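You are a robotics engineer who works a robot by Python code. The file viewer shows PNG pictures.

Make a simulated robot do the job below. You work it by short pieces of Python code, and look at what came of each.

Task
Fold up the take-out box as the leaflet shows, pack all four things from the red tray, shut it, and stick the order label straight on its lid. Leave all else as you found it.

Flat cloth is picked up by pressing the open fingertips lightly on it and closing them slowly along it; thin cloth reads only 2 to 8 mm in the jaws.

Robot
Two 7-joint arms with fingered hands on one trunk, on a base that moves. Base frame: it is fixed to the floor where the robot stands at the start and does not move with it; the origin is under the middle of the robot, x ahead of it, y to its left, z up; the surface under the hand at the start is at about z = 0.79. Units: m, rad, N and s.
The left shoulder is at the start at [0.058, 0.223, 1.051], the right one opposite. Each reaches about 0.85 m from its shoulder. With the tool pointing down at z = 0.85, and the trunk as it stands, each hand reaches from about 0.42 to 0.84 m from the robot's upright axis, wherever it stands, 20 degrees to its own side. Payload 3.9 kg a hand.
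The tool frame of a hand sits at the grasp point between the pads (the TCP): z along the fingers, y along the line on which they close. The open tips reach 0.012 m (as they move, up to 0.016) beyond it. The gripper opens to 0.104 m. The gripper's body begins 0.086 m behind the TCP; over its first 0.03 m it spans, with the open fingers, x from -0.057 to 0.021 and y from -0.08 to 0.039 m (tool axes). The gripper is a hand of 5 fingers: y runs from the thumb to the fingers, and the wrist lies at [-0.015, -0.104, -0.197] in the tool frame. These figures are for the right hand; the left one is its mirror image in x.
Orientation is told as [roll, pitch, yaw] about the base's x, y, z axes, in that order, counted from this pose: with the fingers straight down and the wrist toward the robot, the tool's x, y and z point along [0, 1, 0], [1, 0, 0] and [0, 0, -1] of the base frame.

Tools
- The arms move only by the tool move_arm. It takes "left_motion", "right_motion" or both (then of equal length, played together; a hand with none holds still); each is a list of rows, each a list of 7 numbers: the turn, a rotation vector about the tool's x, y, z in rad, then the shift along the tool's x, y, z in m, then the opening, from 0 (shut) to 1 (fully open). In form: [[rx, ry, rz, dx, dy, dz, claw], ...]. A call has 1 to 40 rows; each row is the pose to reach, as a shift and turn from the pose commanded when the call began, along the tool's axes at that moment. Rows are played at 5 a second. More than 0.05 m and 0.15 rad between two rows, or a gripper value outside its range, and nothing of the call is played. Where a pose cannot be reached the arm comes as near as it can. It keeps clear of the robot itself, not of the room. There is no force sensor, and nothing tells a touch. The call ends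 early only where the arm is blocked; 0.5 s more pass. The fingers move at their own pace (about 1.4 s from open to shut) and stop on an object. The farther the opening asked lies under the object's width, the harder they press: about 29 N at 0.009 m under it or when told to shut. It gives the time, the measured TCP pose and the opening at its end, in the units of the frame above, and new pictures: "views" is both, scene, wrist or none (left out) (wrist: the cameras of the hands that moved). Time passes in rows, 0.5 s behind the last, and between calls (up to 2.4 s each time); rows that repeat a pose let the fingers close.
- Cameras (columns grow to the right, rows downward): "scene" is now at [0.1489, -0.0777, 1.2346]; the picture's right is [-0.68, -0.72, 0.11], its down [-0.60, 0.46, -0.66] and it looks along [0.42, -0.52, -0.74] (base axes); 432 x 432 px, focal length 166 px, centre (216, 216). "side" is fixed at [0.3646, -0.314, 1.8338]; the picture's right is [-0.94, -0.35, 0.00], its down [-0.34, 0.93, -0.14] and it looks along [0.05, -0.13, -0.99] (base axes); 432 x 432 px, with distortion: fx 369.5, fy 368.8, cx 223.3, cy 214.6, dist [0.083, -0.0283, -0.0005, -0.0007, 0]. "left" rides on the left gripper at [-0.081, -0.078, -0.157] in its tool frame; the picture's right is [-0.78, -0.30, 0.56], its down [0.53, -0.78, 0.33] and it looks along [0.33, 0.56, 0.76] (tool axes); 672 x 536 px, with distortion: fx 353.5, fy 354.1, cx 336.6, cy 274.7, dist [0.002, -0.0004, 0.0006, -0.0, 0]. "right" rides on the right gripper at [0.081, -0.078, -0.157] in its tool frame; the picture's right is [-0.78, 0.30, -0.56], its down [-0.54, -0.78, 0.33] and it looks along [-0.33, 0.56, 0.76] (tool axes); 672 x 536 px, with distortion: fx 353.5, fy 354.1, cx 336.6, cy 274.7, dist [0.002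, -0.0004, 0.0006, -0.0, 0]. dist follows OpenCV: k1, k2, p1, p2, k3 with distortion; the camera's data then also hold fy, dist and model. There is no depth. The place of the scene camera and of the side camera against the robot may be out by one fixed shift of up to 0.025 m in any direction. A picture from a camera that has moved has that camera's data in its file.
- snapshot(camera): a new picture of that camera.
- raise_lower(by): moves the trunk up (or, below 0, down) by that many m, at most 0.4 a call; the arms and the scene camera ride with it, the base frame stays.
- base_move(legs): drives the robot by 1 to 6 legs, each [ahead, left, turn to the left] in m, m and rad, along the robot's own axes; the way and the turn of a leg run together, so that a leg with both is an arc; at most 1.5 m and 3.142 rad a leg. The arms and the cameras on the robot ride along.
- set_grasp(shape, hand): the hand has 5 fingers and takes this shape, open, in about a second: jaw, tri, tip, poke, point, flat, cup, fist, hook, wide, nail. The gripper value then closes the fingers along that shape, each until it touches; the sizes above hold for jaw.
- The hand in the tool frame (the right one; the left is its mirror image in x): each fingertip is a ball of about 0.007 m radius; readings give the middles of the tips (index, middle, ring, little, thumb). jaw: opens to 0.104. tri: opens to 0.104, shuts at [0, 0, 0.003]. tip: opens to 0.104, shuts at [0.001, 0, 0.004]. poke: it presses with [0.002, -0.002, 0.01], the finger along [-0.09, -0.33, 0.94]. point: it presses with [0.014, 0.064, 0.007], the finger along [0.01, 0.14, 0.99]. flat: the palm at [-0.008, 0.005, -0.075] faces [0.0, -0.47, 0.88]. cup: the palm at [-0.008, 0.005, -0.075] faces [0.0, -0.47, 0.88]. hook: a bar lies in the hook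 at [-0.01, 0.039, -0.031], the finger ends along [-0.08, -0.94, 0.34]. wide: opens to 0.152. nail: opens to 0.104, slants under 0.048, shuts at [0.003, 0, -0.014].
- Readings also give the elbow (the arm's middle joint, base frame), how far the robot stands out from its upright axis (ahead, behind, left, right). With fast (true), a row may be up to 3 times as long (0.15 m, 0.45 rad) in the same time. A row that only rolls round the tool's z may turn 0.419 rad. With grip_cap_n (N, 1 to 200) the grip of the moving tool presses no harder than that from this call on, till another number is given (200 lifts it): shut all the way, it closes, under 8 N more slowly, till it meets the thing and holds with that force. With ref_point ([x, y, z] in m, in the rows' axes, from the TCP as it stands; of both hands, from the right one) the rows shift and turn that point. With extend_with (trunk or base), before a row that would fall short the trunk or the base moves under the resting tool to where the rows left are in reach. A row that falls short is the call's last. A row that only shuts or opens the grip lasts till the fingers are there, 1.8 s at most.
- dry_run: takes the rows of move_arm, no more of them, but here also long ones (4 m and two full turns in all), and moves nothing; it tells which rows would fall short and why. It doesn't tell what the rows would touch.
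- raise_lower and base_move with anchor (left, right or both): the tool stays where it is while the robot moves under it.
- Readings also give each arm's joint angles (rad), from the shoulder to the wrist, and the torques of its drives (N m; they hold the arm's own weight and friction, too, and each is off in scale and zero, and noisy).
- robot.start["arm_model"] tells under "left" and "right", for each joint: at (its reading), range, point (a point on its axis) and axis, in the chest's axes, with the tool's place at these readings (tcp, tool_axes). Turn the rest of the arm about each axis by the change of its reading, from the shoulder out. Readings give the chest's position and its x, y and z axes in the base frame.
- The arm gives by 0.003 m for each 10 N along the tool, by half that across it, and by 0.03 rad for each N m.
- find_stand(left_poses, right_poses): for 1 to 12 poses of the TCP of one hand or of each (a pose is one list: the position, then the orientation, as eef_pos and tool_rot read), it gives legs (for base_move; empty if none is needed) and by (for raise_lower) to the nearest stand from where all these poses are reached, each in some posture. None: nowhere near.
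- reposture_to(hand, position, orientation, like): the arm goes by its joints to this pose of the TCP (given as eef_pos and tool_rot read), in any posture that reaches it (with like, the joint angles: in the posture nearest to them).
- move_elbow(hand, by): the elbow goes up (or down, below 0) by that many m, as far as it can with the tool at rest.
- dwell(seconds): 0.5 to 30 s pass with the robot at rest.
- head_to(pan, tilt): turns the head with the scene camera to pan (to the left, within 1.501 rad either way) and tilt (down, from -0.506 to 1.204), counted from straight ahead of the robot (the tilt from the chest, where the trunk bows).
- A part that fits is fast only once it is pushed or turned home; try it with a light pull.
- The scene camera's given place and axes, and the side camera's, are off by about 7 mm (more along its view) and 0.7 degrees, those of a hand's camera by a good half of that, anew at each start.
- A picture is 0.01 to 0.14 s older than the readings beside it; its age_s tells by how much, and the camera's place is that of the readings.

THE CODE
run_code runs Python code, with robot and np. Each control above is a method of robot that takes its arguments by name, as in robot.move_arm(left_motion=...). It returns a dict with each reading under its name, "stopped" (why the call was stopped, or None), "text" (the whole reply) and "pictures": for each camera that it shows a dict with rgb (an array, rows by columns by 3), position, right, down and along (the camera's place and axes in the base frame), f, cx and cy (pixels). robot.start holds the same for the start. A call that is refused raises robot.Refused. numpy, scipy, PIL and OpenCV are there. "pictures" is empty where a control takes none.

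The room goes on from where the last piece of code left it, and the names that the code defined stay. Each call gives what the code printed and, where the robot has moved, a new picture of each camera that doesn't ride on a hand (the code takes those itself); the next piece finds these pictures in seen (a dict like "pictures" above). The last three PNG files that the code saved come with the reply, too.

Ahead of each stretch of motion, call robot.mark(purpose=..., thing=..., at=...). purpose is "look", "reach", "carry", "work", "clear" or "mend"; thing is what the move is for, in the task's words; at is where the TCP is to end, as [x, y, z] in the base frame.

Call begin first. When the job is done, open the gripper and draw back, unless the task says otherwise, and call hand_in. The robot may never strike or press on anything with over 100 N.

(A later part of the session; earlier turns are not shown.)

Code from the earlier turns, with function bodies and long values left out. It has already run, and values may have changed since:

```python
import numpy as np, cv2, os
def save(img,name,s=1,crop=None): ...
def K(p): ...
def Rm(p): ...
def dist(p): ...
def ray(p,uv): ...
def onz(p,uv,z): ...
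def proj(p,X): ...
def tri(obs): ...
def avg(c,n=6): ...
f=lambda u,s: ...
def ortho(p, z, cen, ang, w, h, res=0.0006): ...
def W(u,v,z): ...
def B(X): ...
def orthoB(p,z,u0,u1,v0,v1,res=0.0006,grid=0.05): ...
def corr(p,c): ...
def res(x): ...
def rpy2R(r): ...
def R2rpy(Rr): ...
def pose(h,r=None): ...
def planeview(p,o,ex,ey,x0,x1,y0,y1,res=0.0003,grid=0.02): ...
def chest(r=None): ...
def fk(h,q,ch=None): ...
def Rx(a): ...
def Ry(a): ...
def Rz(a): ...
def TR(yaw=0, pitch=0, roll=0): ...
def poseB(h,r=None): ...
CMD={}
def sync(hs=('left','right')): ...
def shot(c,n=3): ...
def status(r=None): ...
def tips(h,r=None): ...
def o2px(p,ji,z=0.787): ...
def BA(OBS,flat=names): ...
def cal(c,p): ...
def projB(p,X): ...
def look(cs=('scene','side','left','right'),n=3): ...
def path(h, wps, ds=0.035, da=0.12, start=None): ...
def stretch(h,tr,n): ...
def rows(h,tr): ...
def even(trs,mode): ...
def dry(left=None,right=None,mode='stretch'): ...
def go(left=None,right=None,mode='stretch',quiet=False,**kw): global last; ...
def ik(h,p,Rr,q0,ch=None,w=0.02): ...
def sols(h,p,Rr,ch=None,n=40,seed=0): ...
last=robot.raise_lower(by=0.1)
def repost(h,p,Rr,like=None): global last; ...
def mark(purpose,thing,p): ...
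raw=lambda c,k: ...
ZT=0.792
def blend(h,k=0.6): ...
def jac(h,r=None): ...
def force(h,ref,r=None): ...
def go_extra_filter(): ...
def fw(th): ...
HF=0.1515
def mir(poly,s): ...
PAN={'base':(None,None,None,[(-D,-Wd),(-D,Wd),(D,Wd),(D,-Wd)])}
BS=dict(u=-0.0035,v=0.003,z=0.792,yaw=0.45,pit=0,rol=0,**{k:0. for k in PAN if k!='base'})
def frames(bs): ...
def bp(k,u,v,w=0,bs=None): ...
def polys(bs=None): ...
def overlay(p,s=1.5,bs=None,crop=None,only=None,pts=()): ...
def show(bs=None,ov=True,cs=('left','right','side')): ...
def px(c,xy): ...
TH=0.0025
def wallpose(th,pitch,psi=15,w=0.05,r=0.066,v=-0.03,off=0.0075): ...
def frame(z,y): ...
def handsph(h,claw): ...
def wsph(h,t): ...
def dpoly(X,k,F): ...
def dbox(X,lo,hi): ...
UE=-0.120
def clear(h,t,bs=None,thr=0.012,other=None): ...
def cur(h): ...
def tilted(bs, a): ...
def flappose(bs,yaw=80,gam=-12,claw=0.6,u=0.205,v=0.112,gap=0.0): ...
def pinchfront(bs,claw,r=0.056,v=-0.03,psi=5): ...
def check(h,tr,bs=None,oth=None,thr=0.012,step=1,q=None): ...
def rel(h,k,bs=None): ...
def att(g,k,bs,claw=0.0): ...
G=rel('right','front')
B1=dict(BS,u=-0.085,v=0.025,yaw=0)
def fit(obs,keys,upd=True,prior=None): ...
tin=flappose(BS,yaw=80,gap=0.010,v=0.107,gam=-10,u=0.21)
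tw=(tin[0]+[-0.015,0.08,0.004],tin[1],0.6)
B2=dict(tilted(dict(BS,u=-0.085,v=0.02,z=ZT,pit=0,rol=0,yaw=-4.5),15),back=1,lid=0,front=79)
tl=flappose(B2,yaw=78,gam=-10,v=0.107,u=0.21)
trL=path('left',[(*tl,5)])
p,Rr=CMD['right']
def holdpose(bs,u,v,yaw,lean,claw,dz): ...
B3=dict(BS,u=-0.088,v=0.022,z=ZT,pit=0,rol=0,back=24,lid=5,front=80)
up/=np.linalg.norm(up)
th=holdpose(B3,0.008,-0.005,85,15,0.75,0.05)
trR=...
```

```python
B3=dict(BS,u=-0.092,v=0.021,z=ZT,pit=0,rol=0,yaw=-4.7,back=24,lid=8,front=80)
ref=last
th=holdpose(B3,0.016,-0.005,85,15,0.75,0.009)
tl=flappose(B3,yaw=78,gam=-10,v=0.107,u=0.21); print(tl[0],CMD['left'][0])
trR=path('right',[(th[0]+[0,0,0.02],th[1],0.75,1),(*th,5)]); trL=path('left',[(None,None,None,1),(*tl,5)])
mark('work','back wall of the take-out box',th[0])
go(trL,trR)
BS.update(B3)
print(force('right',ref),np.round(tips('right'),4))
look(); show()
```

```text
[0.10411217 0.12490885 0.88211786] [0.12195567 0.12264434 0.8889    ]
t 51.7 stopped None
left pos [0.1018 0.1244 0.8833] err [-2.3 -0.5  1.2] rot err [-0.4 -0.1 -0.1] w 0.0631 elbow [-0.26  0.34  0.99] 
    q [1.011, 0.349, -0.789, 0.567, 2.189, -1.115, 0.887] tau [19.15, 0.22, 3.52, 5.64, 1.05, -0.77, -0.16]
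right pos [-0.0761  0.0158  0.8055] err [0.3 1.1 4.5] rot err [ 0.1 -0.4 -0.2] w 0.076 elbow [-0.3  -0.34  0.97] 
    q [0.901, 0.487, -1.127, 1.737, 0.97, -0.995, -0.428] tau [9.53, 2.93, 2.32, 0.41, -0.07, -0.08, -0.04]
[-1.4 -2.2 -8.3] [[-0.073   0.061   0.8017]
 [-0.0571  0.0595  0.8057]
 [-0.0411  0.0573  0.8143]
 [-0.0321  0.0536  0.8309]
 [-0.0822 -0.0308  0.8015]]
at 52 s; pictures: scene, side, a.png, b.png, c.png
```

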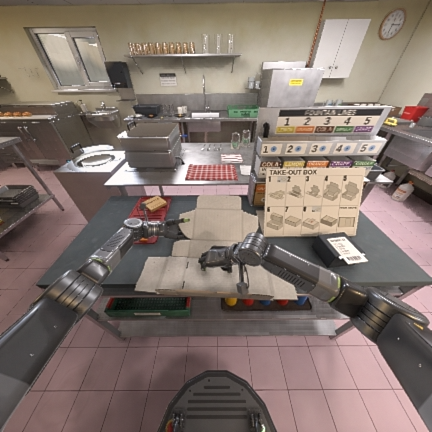

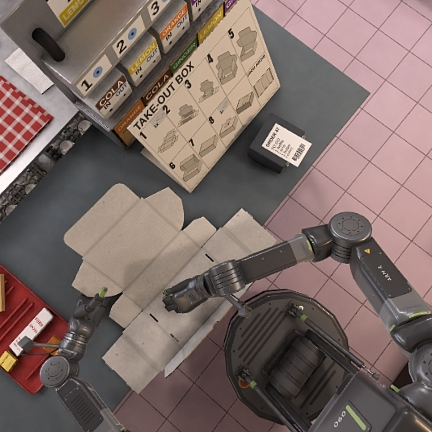

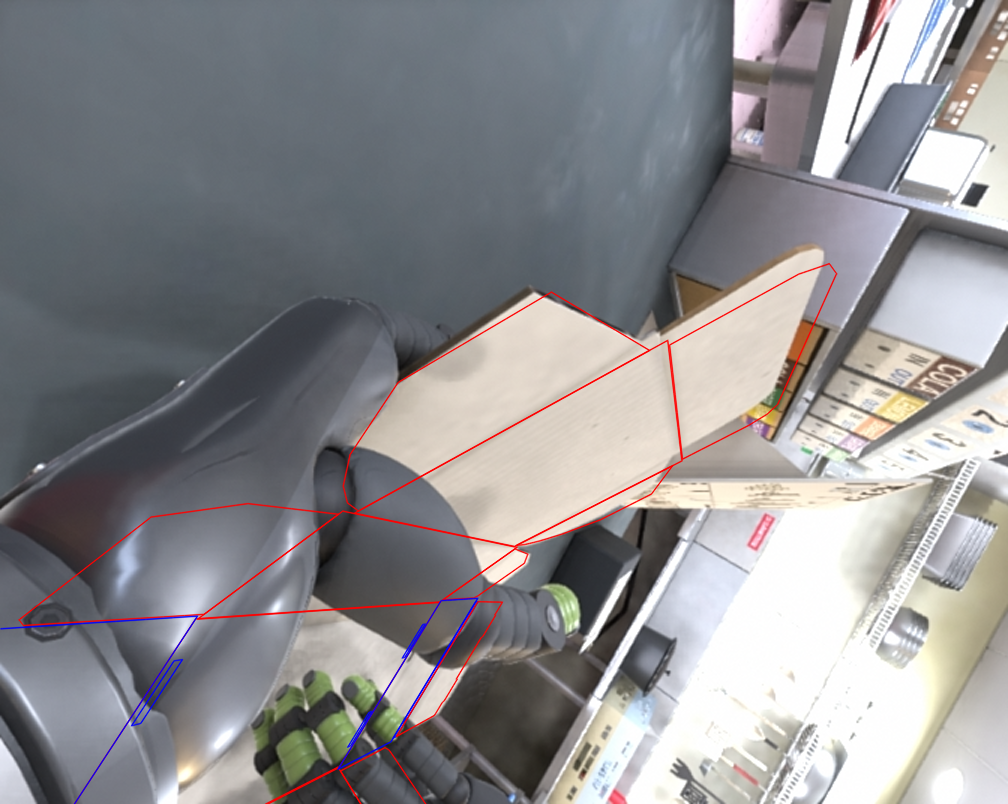

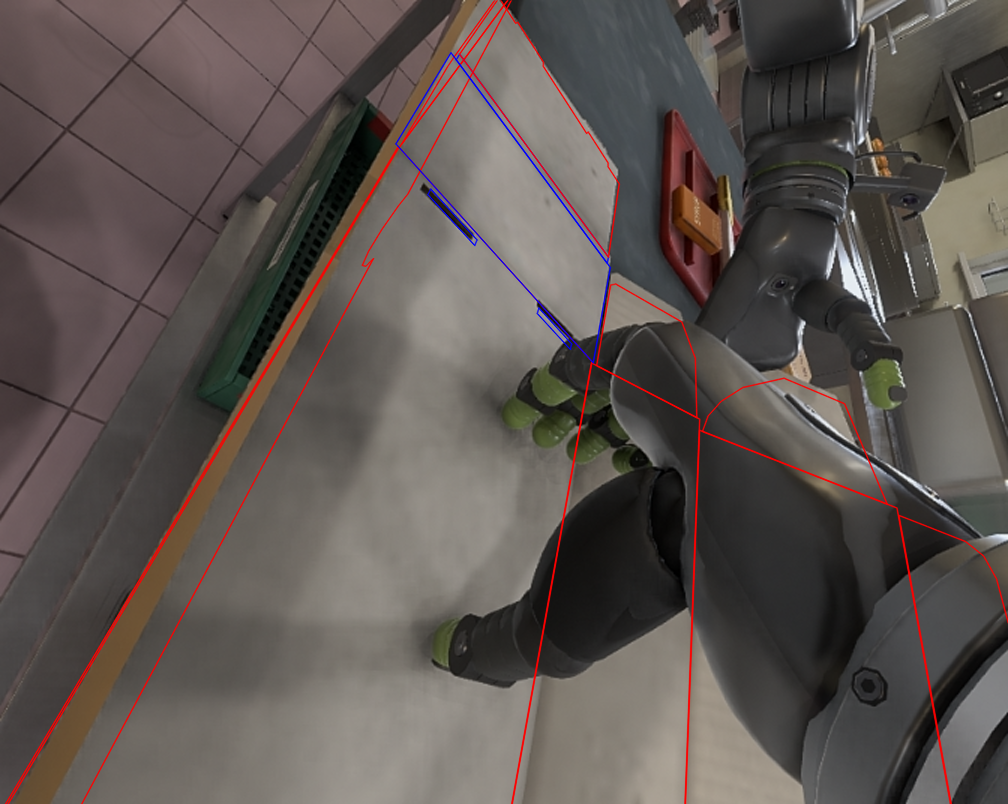

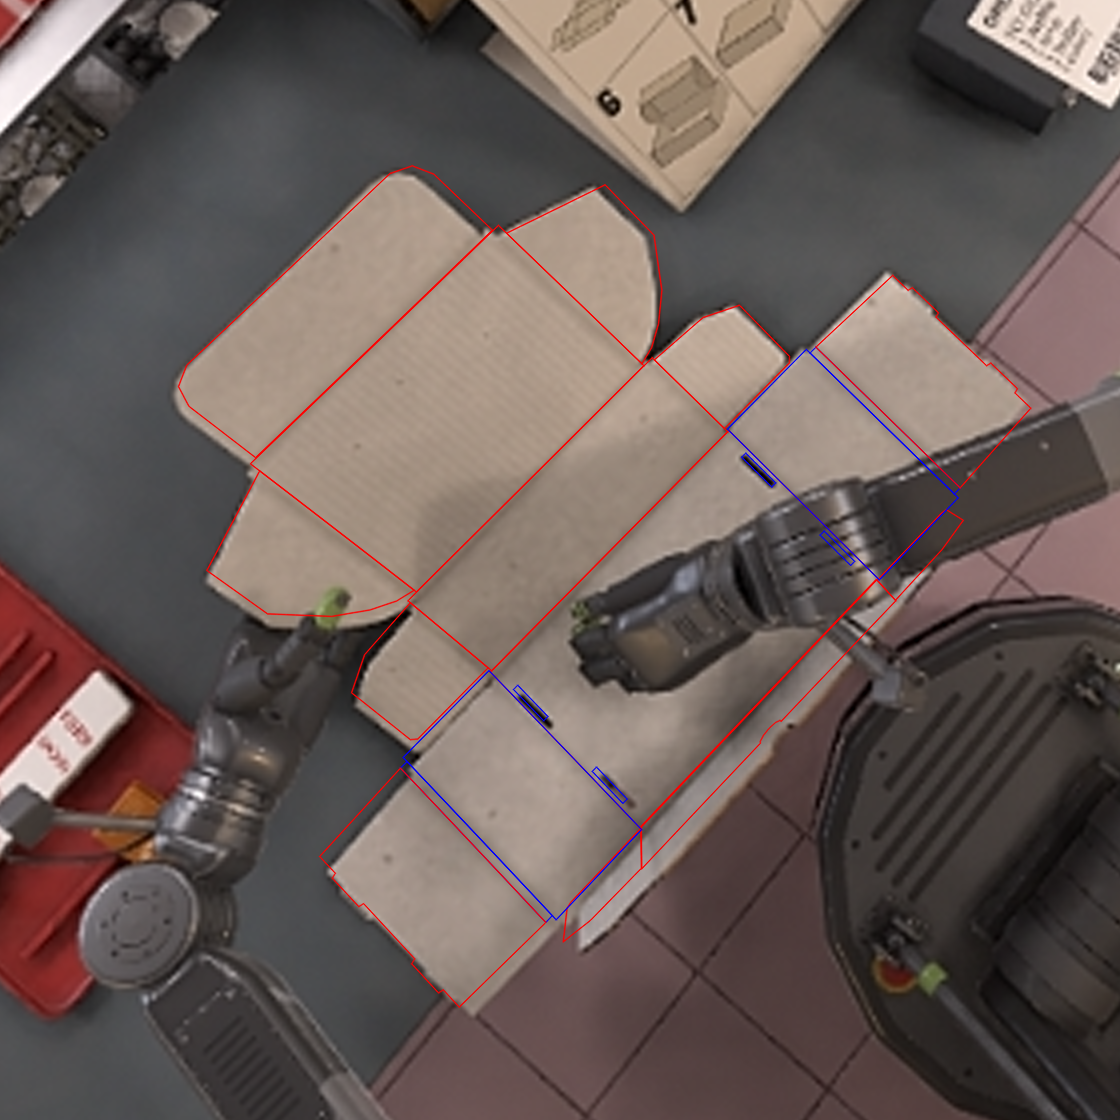

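```python
fit([('right','base',-0.039,0.1115,(447,213)),('right','inL',0.0684,0.2785,(619,181)),('right','beL',0.0775,0.183,(613,272)),
('side','flR',0.265,-0.1755,(599,185)),('side','flL',0.265,0.1755,(207,578)),('side','beR',0.1343,-0.1843,(737,305)),('side','inR',-0.0684,-0.2785,(1030,406)),('side','inR',0.0684,-0.2785,(887,272)),('side','inL',0.0684,0.2785,(326,870)),('side','base',0.039,0.1115,(534,710)),('side','base',0.039,-0.1115,(759,470)),('side','inL',-0.0684,0.2785,(472,1016)),('side','lid',0.2955,0.1074,(249,468)),('side','feL',-0.1343,0.1843,(582,950)),('side','front',-HF,-0.0095,(793,725)),
('left','flL',0.265,0.1755,(537,292)),('left','lid',0.2955,0.1074,(661,339))],['u','v','z','yaw','pit','rol','front','back','lid','flL'])
print(clear('left',cur('left')), clear('right',cur('right')))
show()
```

```text
{'u': -0.0944, 'v': 0.0204, 'z': 0.7951, 'yaw': -4.0, 'pit': -2.3, 'rol': -0.6, 'front': 76.7, 'back': 15.5, 'lid': 15.0, 'flL': 0.5} res [-0.1  0.1 -0.6 -3.9 -0.5  2.2  0.   0.  -0.  -0.4 -0.3 -0.4  0.4 -0.3
  1.2  0.1 -0.6 -1.7 -0.2 -0.8  0.1  0.  -1.1 -1.6 -0.2  0.3 -1.4  0.1
 -0.1  1.2 -0.   0.   0.2 -0.1]
lid:indT -1,midT -1,ringT -1,litT 6; beL:palm 11; flL:indT -1,midT -1,ringT 0,ind1 2 base:thT -6,indT -5,midT -2,ringT 5; table:indT 1,thT 1,midT 5
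at 52 s; pictures: a.png, b.png, c.png
```

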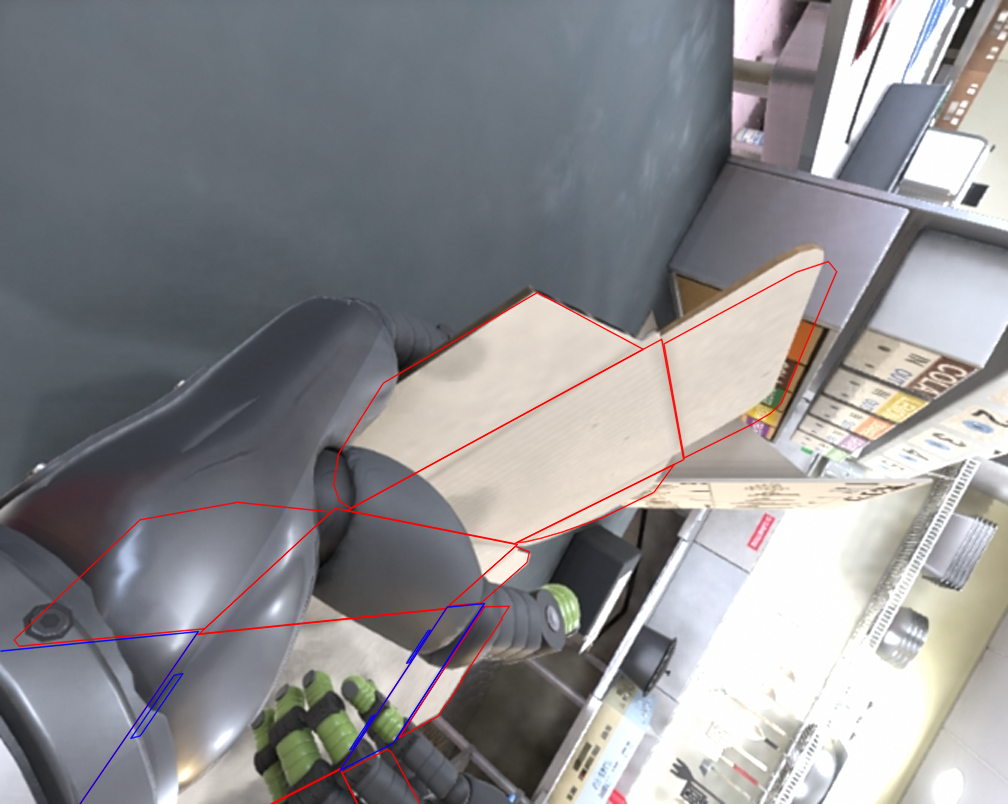

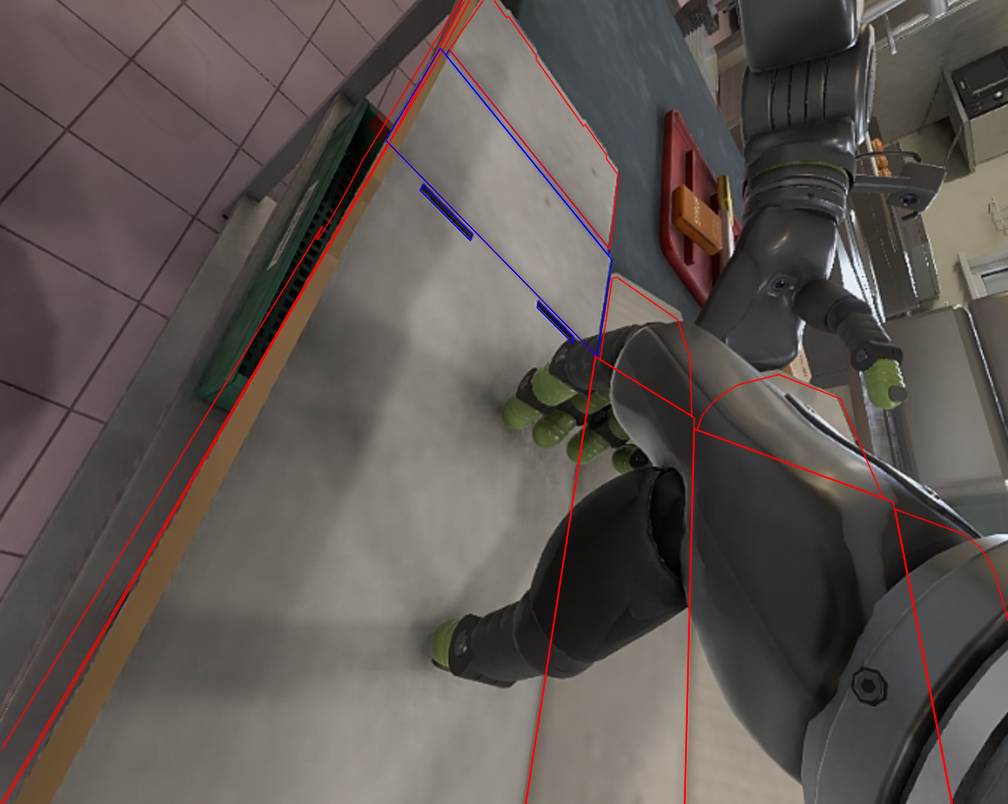

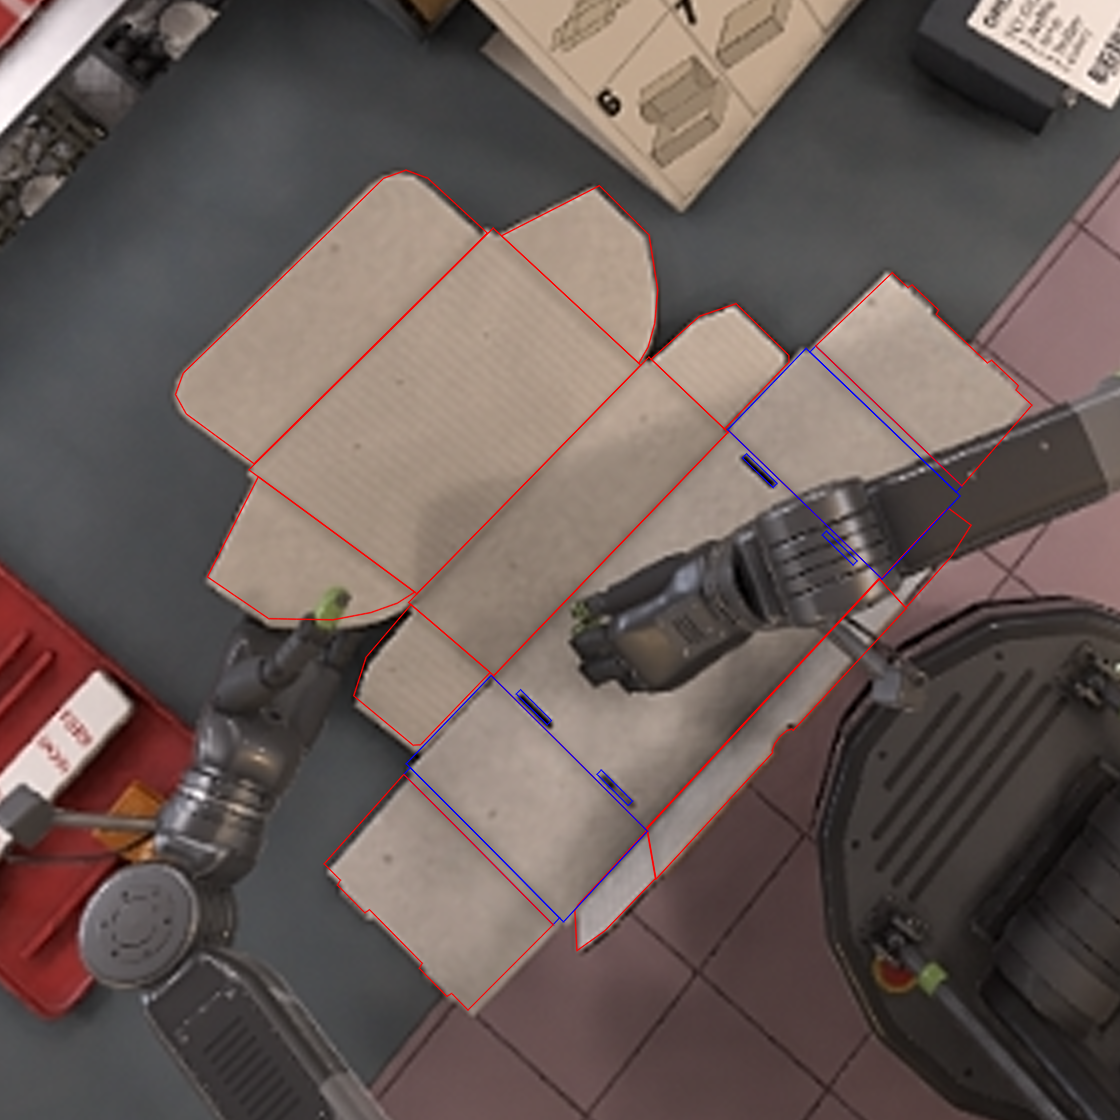

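```python
B3=dict(BS,z=ZT+0.001,pit=0,rol=0)
wp=[];bl=[]
for L_,b in [(38,14),(46,15),(54,16),(62,17),(70,18),(78,18)]:
    bs=dict(B3,back=L_-b,lid=b); bl.append(bs)
    wp.append((*flappose(bs,yaw=np.interp(L_,[32,78],[78,88]),gam=np.interp(L_,[32,78],[-10,-17]),claw=0.55,v=0.105,u=np.interp(L_,[32,78],[0.208,0.20])),1))
trL=path('left',wp); print(len(trL)); check('left',trL,bl+[bl[-1]]*9,oth=cur('right'),thr=0.006)
th2=holdpose(dict(B3,z=ZT),0.018,-0.005,85,15,0.75,0.0075)
trR=path('right',[(CMD['right'][0]+[0,0,-0.0015],None,None,1)])
r=dry(trL,trR,mode='pad')
mark('work','back wall of the take-out box',trL[-1][0])
go(trL,trR,mode='pad'); print(force('right',ref))
BS.update(bl[-1])
look(); show()
```

```text
11
  0 [0.093 0.125 0.883]  lid:indT 0,midT 0,ringT 1; flL:indT 0,midT 0,ringT 1,litT 5
  4 [0.065 0.128 0.905]  flL:th1 1,th2 3
  5 [0.057 0.129 0.909]  flL:th2 -7,th1 -6,thT 1
  6 [0.05  0.129 0.912]  flL:th1 -1,th2 1
  7 [0.042 0.13  0.915]  flL:th1 6
  10 [0.016 0.133 0.922]  lid:indT 0,midT 0,ringT 1; flL:indT 0,midT 0,ringT 1
  q end [ 0.77  0.47 -0.56  0.97  2.25 -1.15  0.15]
11 rows: every row is in reach
left fingertips at the last pose, as now bent (base frame): [[0.579, -0.157, 0.922], [0.575, -0.157, 0.906], [0.574, -0.152, 0.889], [0.581, -0.144, 0.873], [0.52, -0.106, 0.931]]
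right fingertips at the last pose, as now bent (base frame): [[0.444, -0.168, 0.795], [0.459, -0.175, 0.8], [0.473, -0.182, 0.808], [0.481, -0.189, 0.824], [0.406, -0.251, 0.796]]
t 54.6 stopped None
left pos [0.014  0.1326 0.9242] err [-1.7 -0.   2. ] rot err [-0.2 -0.2 -0.2] w 0.0576 elbow [-0.32  0.38  0.95] 
    q [0.764, 0.471, -0.557, 0.977, 2.255, -1.155, 0.148] tau [14.54, 2.66, 3.65, 5.72, 0.75, -0.82, -0.24]
right pos [-0.0762  0.0165  0.8046] err [0.3 1.8 5.1] rot err [ 0.1 -0.4 -0.1] w 0.0709 elbow [-0.3  -0.34  0.97] 
    q [0.899, 0.487, -1.129, 1.731, 0.972, -0.99, -0.433] tau [9.8, 2.99, 2.02, 0.49, -0.11, -0.81, 0.05]
[-3.7 -5.5 -7. ]
at 55 s; pictures: scene, side, a.png, b.png, c.png
```

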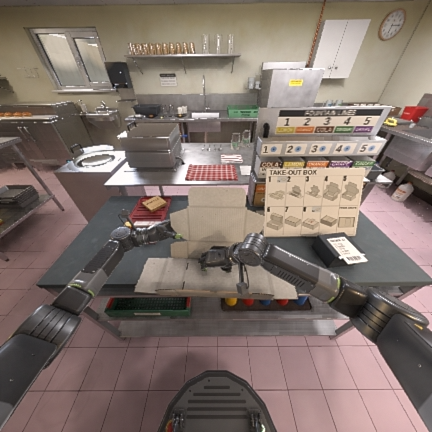

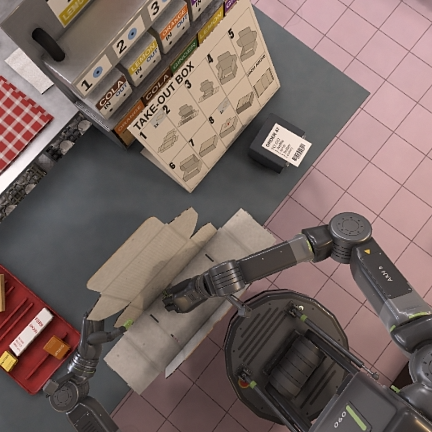

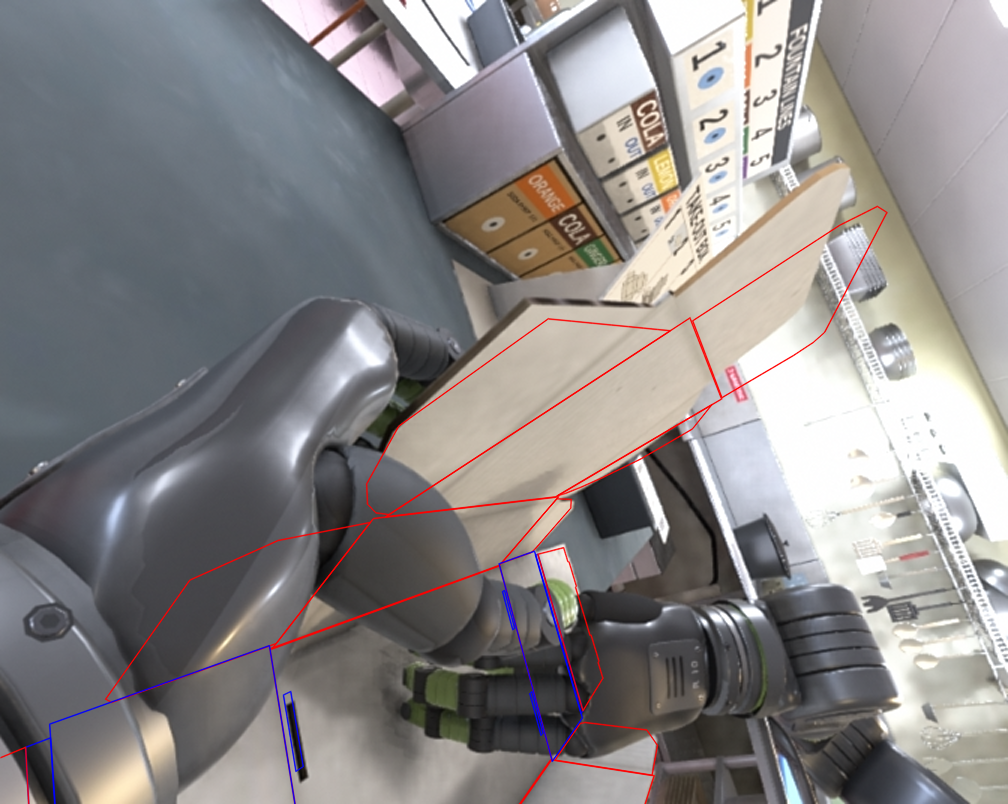

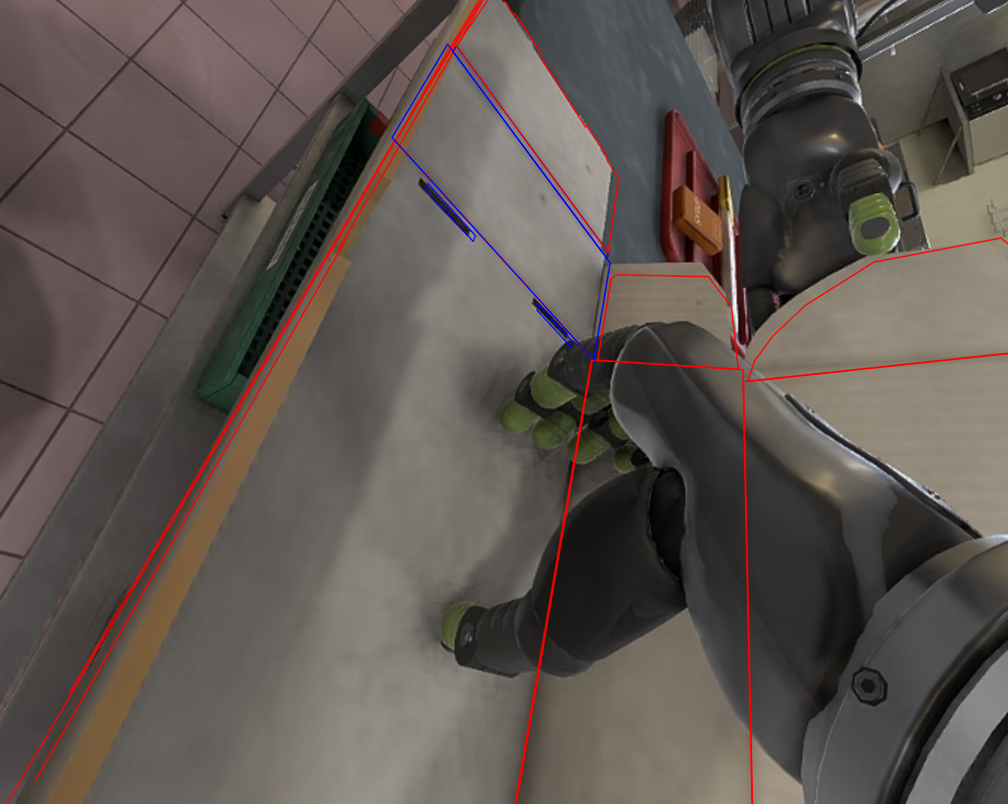

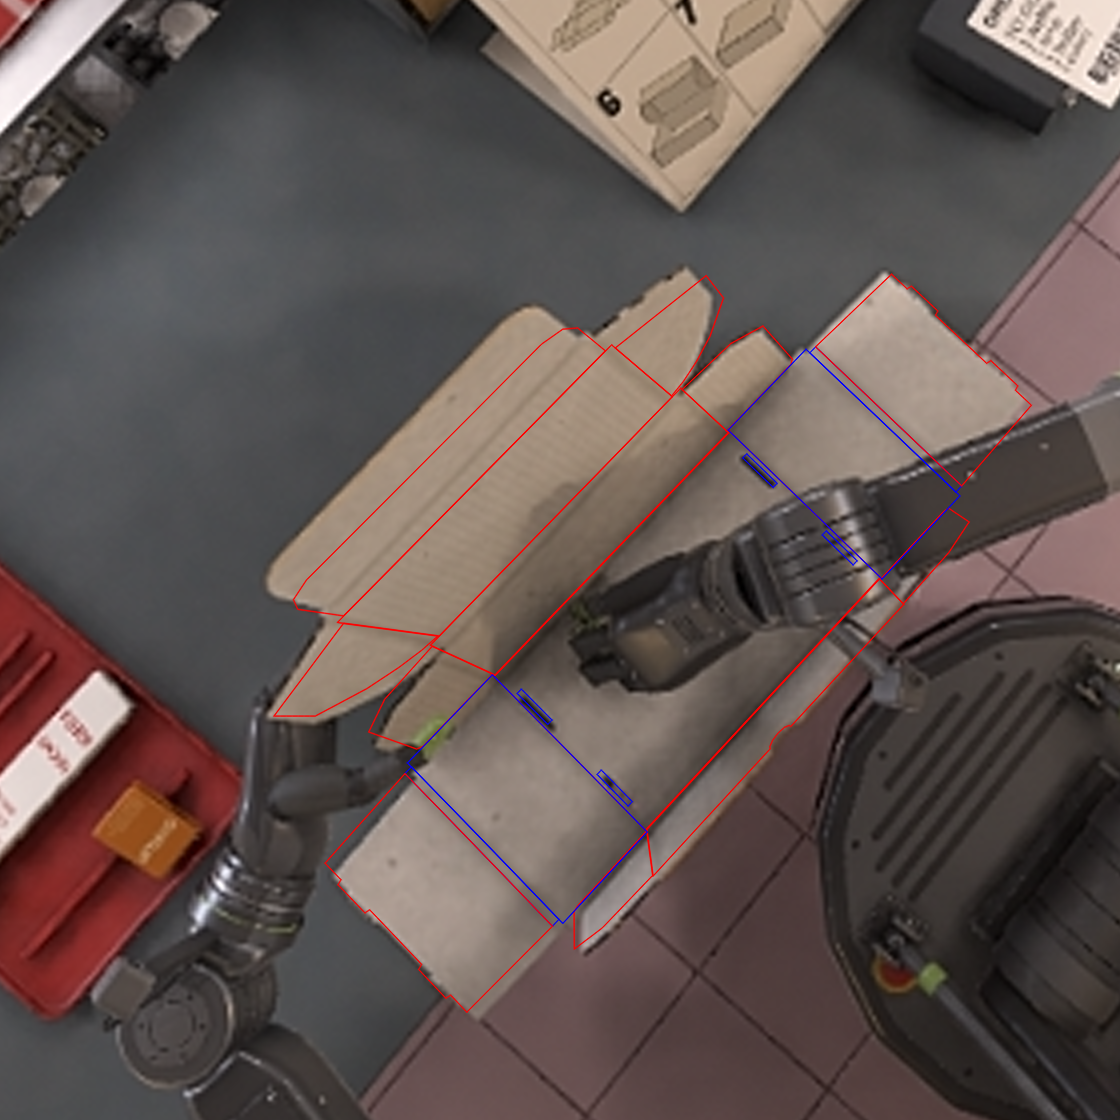

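```python
fit([('right','base',-0.039,0.1115,(444,208)),('right','inL',0.0684,0.2785,(614,170)),('right','beL',0.1343,0.1843,(703,263)),
('side','flR',0.265,-0.1755,(686,266)),('side','beR',0.1343,-0.1843,(759,326)),('side','inR',-0.0684,-0.2785,(1031,404)),('side','inR',0.0684,-0.2785,(886,270)),('side','inL',0.0684,0.2785,(331,872)),('side','base',0.039,0.1115,(537,713)),('side','base',0.039,-0.1115,(759,470)),('side','inL',-0.0684,0.2785,(479,1018)),('side','lid',0.2955,-0.1074,(593,334)),('side','feL',-0.1343,0.1843,(587,950)),
('left','flL',0.265,0.1755,(529,304)),('left','lid',0.2955,0.1074,(675,295))],['u','v','z','yaw','pit','rol','front','back','lid','flL'])
def arcL(ths,b=9,base=None):
    out=[];bl=[]
    for th in ths:
        bs=dict(base or BS,back=th,lid=b,flL=0); L_=th+b; bl.append(bs)
        out.append(flappose(bs,yaw=np.interp(L_,[32,78,110,143],[78,88,98,112]),gam=np.interp(L_,[32,78,143],[-10,-17,-24]),claw=np.interp(L_,[80,130],[0.55,0.4]),v=0.105,u=0.20))
    return out,bl
trL,bl=arcL(np.arange(70,102,6.0)); check('left',trL,bl,oth=cur('right'),thr=0.005)
for b in bl: print(b['back'],clear('right',cur('right'),b,0.01))
```

```text
{'u': -0.0961, 'v': 0.0204, 'z': 0.7939, 'yaw': -2.8, 'pit': -0.2, 'rol': -0.5, 'front': 75.4, 'back': 62.4, 'lid': 9.3, 'flL': 0.1} res [-0.2 -0.1 -1.8 -0.4  0.8  0.5  0.5  0.6  0.3  0.5 -0.6 -1.2 -0.   0.1
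  0.1 -0.1  0.1 -0.5 -0.2  0.1 -0.7 -0.2 -0.7  0.5 -0.9  1.   0.7 -0.6
 -0.6  0.5]
  0 [-0.002  0.137  0.928]  lid:indT 0,midT 0,ringT 1; flL:indT 0,midT 0,ringT 1
  1 [-0.015  0.137  0.929]  lid:indT 0,midT 0,ringT 1; flL:indT 0,midT 0,ringT 1
  2 [-0.029  0.137  0.929]  lid:indT 0,midT 0,ringT 1; flL:midT 0,indT 1,ringT 1
  3 [-0.042  0.138  0.927]  lid:indT 0,midT 0,ringT 1; flL:midT 0,indT 1,ringT 1
  4 [-0.055  0.138  0.925]  lid:indT 0,midT 0,ringT 2; flL:midT 0,indT 1,ringT 1
  5 [-0.068  0.138  0.921]  lid:indT 0,midT 0,ringT 2; flL:midT 0,indT 1,ringT 1
  q end [ 0.5   0.59 -0.41  1.4   2.2  -1.07 -0.27]
70.0 base:thT -6,indT -5,midT -1,ringT 7; table:indT -1,thT -1,midT 3
76.0 base:thT -6,indT -5,midT -1,ringT 7; table:indT -1,thT -1,midT 3
82.0 base:thT -6,indT -5,midT -1,ringT 7; back:litT 7; table:indT -1,thT -1,midT 3
88.0 base:thT -6,indT -5,midT -1,ringT 7; back:litT 4,lit2 7; table:indT -1,thT -1,midT 3
94.0 base:thT -6,indT -5,midT -1,ringT 7; back:litT 1,lit2 2,lit1 5; lid:palm 5,lit1 8; table:indT -1,thT -1,midT 3
100.0 base:thT -6,indT -5,midT -1,ringT 7; back:lit1 -2,lit2 -2,litT -2; lid:wrist -8,palm -6,lit1 0,lit2 7; tuck:wrist -7; flR:wrist -7; table:indT -1,thT -1,midT 3
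at 55 s; pictures: none, as the robot has not moved
```

```python
B3=dict(BS,z=ZT+0.001,pit=0,rol=0)
tr,bl=arcL([68,74,80,85,89,90],base=B3); tr2,_=arcL([82,74,66,58,51,46],b=0,base=B3)
tr2=[(t[0],t[1],0.55) for t in tr2]
trL=path('left',[(*t,1) for t in tr]); trL2=path('left',[(*t,1) for t in tr2],start=trL[-1])
mark('work','back wall of the take-out box',trL[-1][0])
go(trL+trL2)
BS.update(B3,back=50,lid=0)
look(); show()
```

```text
t 59.3 stopped None
left pos [0.0575 0.13   0.9078] err [-1.9 -0.8  0.8] rot err [-0.3 -0.2 -0.1] w 0.0571 elbow [-0.31  0.39  0.96] 
    q [0.836, 0.503, -0.731, 0.962, 2.241, -0.984, 0.75] tau [15.68, 3.24, 4.44, 5.61, 0.65, -0.08, -0.13]
right pos [-0.0762  0.0165  0.8046] err [0.3 1.8 5.1] rot err [ 0.1 -0.4 -0.1] w 0.071 elbow [-0.3  -0.34  0.97] 
    q [0.899, 0.487, -1.129, 1.73, 0.972, -0.988, -0.435] tau [9.62, 3.44, 1.92, 0.61, -0.04, -0.62, 0.04]
at 59 s; pictures: scene, side, a.png, b.png, c.png
```

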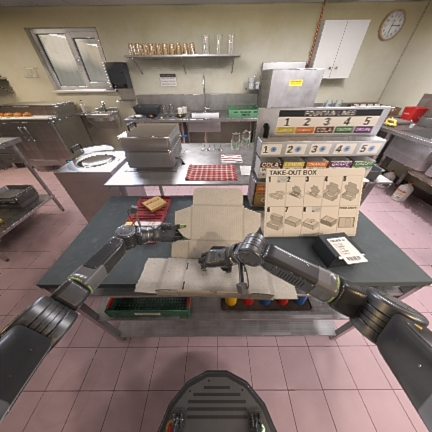

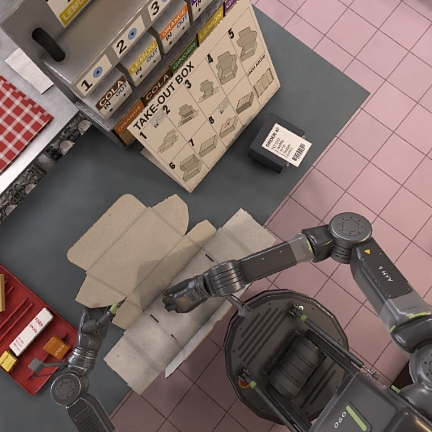

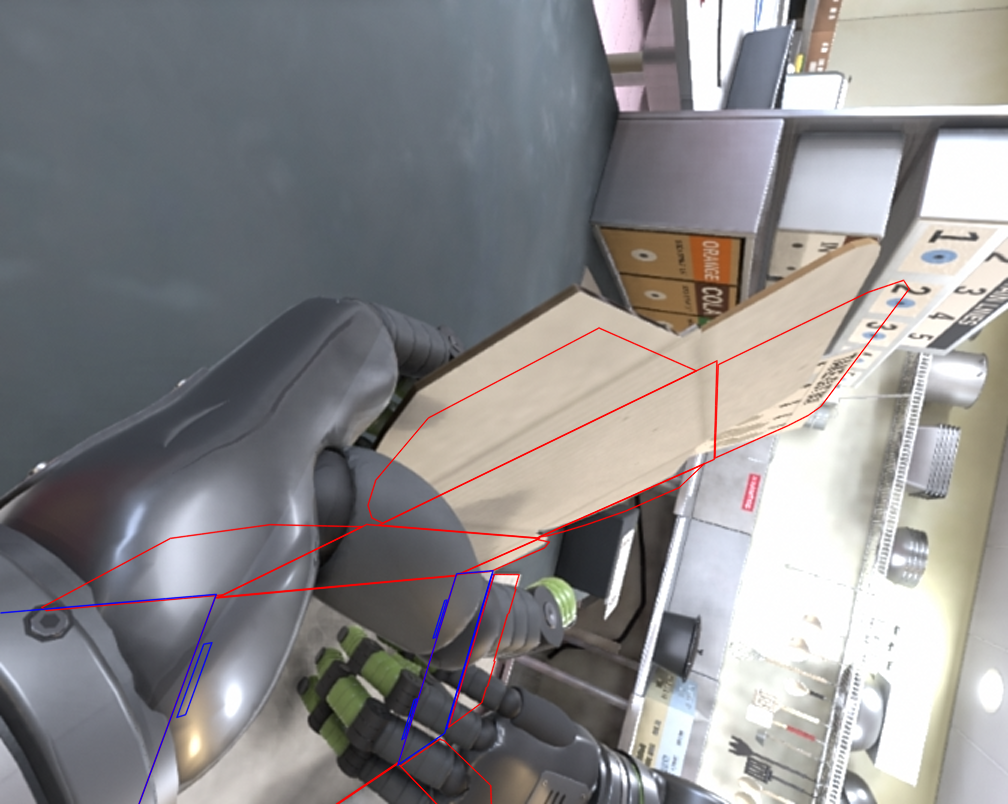

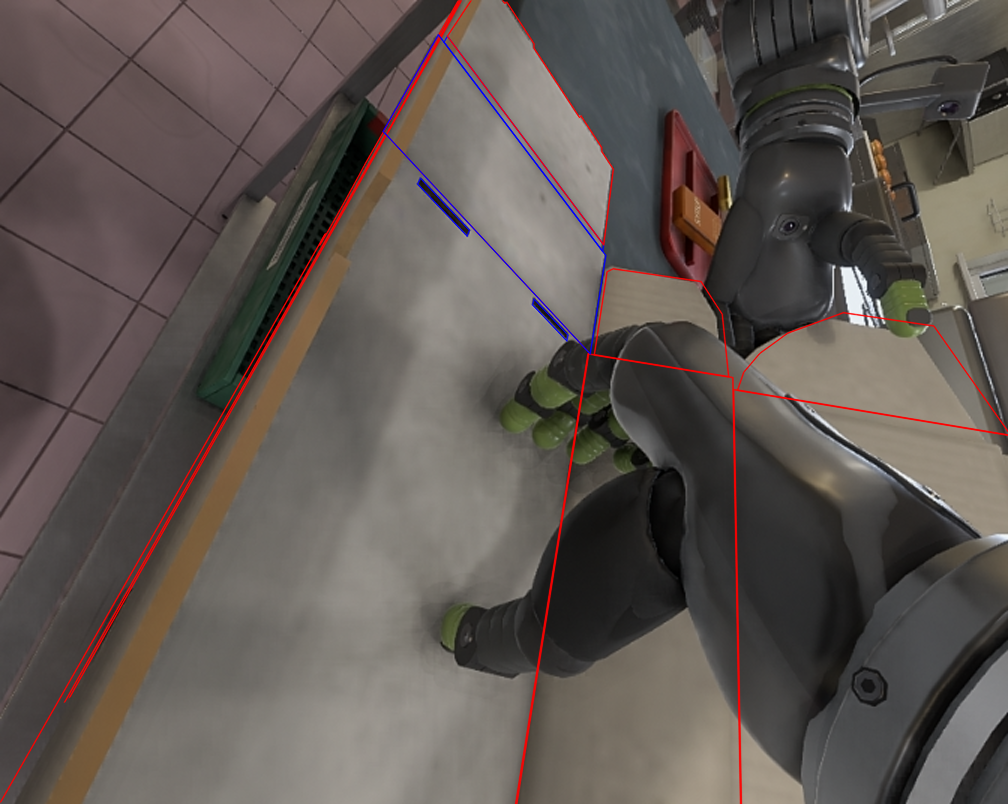

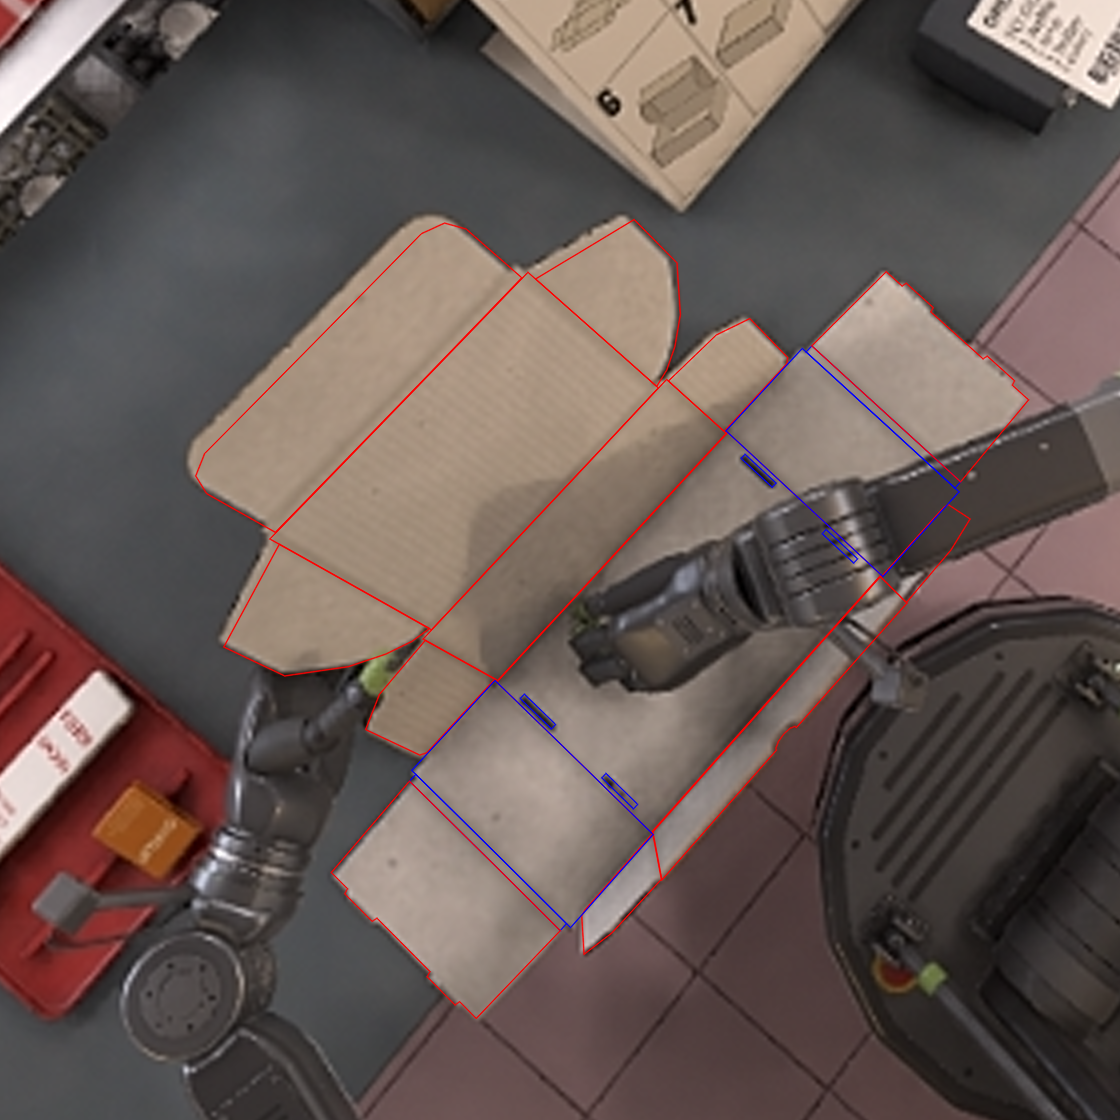

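```python
BS.update(back=47,lid=0)
B4=dict(BS,u=-0.070,v=0.025,yaw=0,z=ZT)
def mind(h,t,bs,skip=()):
    X,r,N=wsph(h,t); F=frames(bs)
    return min((dpoly(X,k,F)-r).min() for k in PAN if k not in skip)
def holdpose(bs,u,v,yaw,lean,claw,dz):
    # lean: about the thumb-finger line, toward the thumb side (+) of the hand
    Rp,tp=frames(bs)['base']
    return (tp+Rp@np.array([u,v,dz]),Rp@TR(yaw)@Ry(lean),claw)
best=[]
for yaw in (15,30,45,60):
  for lean in (-5,0):
    for u in (0.005,0.015):
      for v in (-0.225,-0.235,-0.245):
        t=holdpose(B4,u,v,yaw,lean,0.75,0.012)
        d=min(mind('right',t,dict(B4,back=th,lid=9),('soR','spR','inR','base')) for th in (70,90,110,125,135))
        T=t[0]+np.array([[0.006,0.046,0],[-0.011,0.046,0],[0,-0.047,0]])@t[1].T-[B4['u'],B4['v'],0]
        best.append((round(d,3),yaw,lean,u,v,np.round(T[:,:2],3).tolist()))
for b in sorted(best,reverse=True):
    T=np.array(b[5])
    if T[:,1].min()>-0.27 and T[:,0].max()<0.06 and T[:,0].min()>-0.04: print(b)
```

```text
(np.float64(0.021), 30, 0, 0.005, -0.245, [[0.042, -0.217], [0.05, -0.232], [-0.036, -0.268]])
(np.float64(0.019), 30, -5, 0.005, -0.245, [[0.042, -0.217], [0.05, -0.231], [-0.036, -0.268]])
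(np.float64(0.012), 30, 0, 0.005, -0.235, [[0.042, -0.207], [0.05, -0.222], [-0.036, -0.258]])
(np.float64(0.009), 30, -5, 0.005, -0.235, [[0.042, -0.207], [0.05, -0.221], [-0.036, -0.258]])
(np.float64(0.002), 45, 0, 0.015, -0.235, [[0.043, -0.198], [0.055, -0.21], [-0.018, -0.268]])
(np.float64(0.002), 45, 0, 0.005, -0.235, [[0.033, -0.198], [0.045, -0.21], [-0.028, -0.268]])
(np.float64(0.002), 30, 0, 0.005, -0.225, [[0.042, -0.197], [0.05, -0.212], [-0.036, -0.248]])
(np.float64(-0.0), 45, -5, 0.015, -0.235, [[0.043, -0.198], [0.055, -0.21], [-0.018, -0.268]])
(np.float64(0.0), 45, -5, 0.005, -0.235, [[0.033, -0.198], [0.045, -0.21], [-0.028, -0.268]])
(np.float64(-0.001), 30, -5, 0.005, -0.225, [[0.042, -0.197], [0.05, -0.211], [-0.036, -0.248]])
(np.float64(-0.005), 45, -5, 0.005, -0.225, [[0.033, -0.188], [0.045, -0.2], [-0.028, -0.258]])
(np.float64(-0.006), 45, 0, 0.015, -0.225, [[0.043, -0.188], [0.055, -0.2], [-0.018, -0.258]])
(np.float64(-0.007), 60, 0, 0.015, -0.225, [[0.033, -0.182], [0.048, -0.191], [-0.009, -0.266]])
(np.float64(-0.007), 45, 0, 0.005, -0.225, [[0.033, -0.188], [0.045, -0.2], [-0.028, -0.258]])
(np.float64(-0.008), 60, 0, 0.005, -0.225, [[0.023, -0.182], [0.038, -0.191], [-0.019, -0.266]])
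(np.float64(-0.008), 60, -5, 0.015, -0.225, [[0.033, -0.182], [0.047, -0.191], [-0.009, -0.266]])
(np.float64(-0.008), 60, -5, 0.005, -0.225, [[0.023, -0.182], [0.037, -0.191], [-0.019, -0.266]])
(np.float64(-0.008), 45, -5, 0.015, -0.225, [[0.043, -0.188], [0.055, -0.2], [-0.018, -0.258]])
at 59 s; pictures: none, as the robot has not moved
```

```python
status(); print({k:round(v,4) for k,v in BS.items()})
B4=dict(BS,u=-0.070,v=0.025,yaw=0)
gR=rel('right','base'); gL=rel('left','base')
tR=att(gR,'base',B4,0.75); tL=att(gL,'base',B4,0.55)
print(ik('left',tL[0],tL[1],np.array(last['left_joint angles'])))
trR=path('right',[(*tR,4)]); trL=path('left',[(*tL,4)])
B4z=dict(B4,z=ZT)
th=holdpose(B4z,0.007,-0.238,30,0,0.75,0.035)
trR2=path('right',[(tR[0]+[0,0,0.012],None,None,1),(tR[0]+[0,-0.04,0.045],None,None,2),th],start=trR[-1])
check('right',trR2,B4z,oth=tL,thr=0.008); r=dry(trL,trR+trR2,mode='pad')
```

```text
t 59.3 stopped None
left pos [0.0575 0.13   0.9078] err [-1.9 -0.8  0.8] rot err [-0.3 -0.2 -0.1] w 0.0571 elbow [-0.31  0.39  0.96] 
    q [0.836, 0.503, -0.731, 0.962, 2.241, -0.984, 0.75] tau [15.68, 3.24, 4.44, 5.61, 0.65, -0.08, -0.13]
right pos [-0.0762  0.0165  0.8046] err [0.3 1.8 5.1] rot err [ 0.1 -0.4 -0.1] w 0.071 elbow [-0.3  -0.34  0.97] 
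    q [0.899, 0.487, -1.129, 1.73, 0.972, -0.988, -0.435] tau [9.62, 3.44, 1.92, 0.61, -0.04, -0.62, 0.04]
{'u': -0.0961, 'v': 0.0204, 'z': 0.793, 'yaw': -2.8058, 'pit': 0, 'rol': 0, 'front': 75.3833, 'back': 47, 'lid': 0, 'tuck': 0.0, 'beL': 0.0, 'feL': 0.0, 'soL': 0.0, 'spL': 0.0, 'inL': 0.0, 'flL': 0.1287, 'beR': 0.0, 'feR': 0.0, 'soR': 0.0, 'spR': 0.0, 'inR': 0.0, 'flR': 0.0}
(array([ 0.8780731 ,  0.47630753, -0.72546727,  0.86049692,  2.23775969,
       -0.98847525,  0.73045045]), np.float64(4.8172341017328285e-06), np.float64(2.7519123361649904e-05))
  q end [ 0.72  0.96 -0.83  1.87  0.98 -1.01  0.22]
16 rows: every row is in reach
left fingertips at the last pose, as now bent (base frame): [[0.64, -0.161, 0.89], [0.628, -0.159, 0.878], [0.618, -0.155, 0.865], [0.614, -0.144, 0.85], [0.592, -0.128, 0.933]]
right fingertips at the last pose, as now bent (base frame): [[0.406, -0.415, 0.823], [0.411, -0.431, 0.823], [0.415, -0.448, 0.827], [0.416, -0.461, 0.841], [0.323, -0.438, 0.824]]
at 59 s; pictures: scene, side
```

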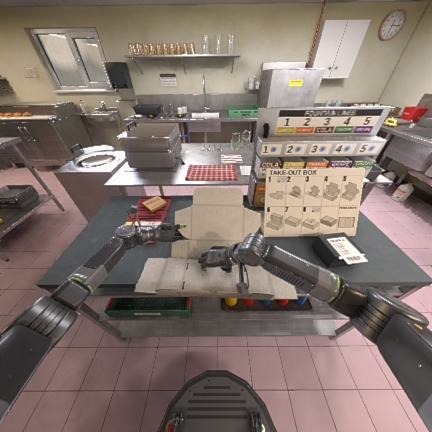

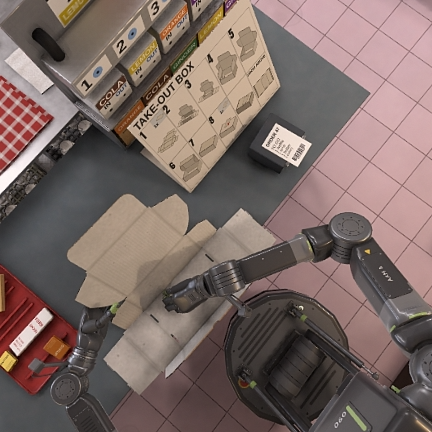

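```python
mark('carry','take-out box',tR[0])
go(trL,trR,grip_cap_n=200,quiet=True)
mark('reach','side panel of the take-out box',th[0])
go(None,trR2)
BS.update(B4z)
look(); show()
```

```text
t 65.0 stopped None
left pos [0.0793 0.1427 0.9079] err [-0.6 -0.3  0.9] rot err [-0.3 -0.  -0.1] w 0.0571 elbow [-0.3   0.38  0.97] 
    q [0.867, 0.48, -0.714, 0.873, 2.238, -0.99, 0.731] tau [16.48, 3.0, 4.24, 5.32, 0.72, -0.16, -0.18]
right pos [-0.064  -0.2124  0.8266] err [-1.   0.6 -0.4] rot err [ 0.2 -0.2  0. ] w 0.0774 elbow [-0.39 -0.46  1.01] 
    q [0.73, 0.965, -0.853, 1.88, 0.97, -1.002, 0.234] tau [12.62, 8.03, 5.77, 1.96, -0.24, 1.0, 0.06]
at 65 s; pictures: scene, side, a.png, b.png, c.png
```

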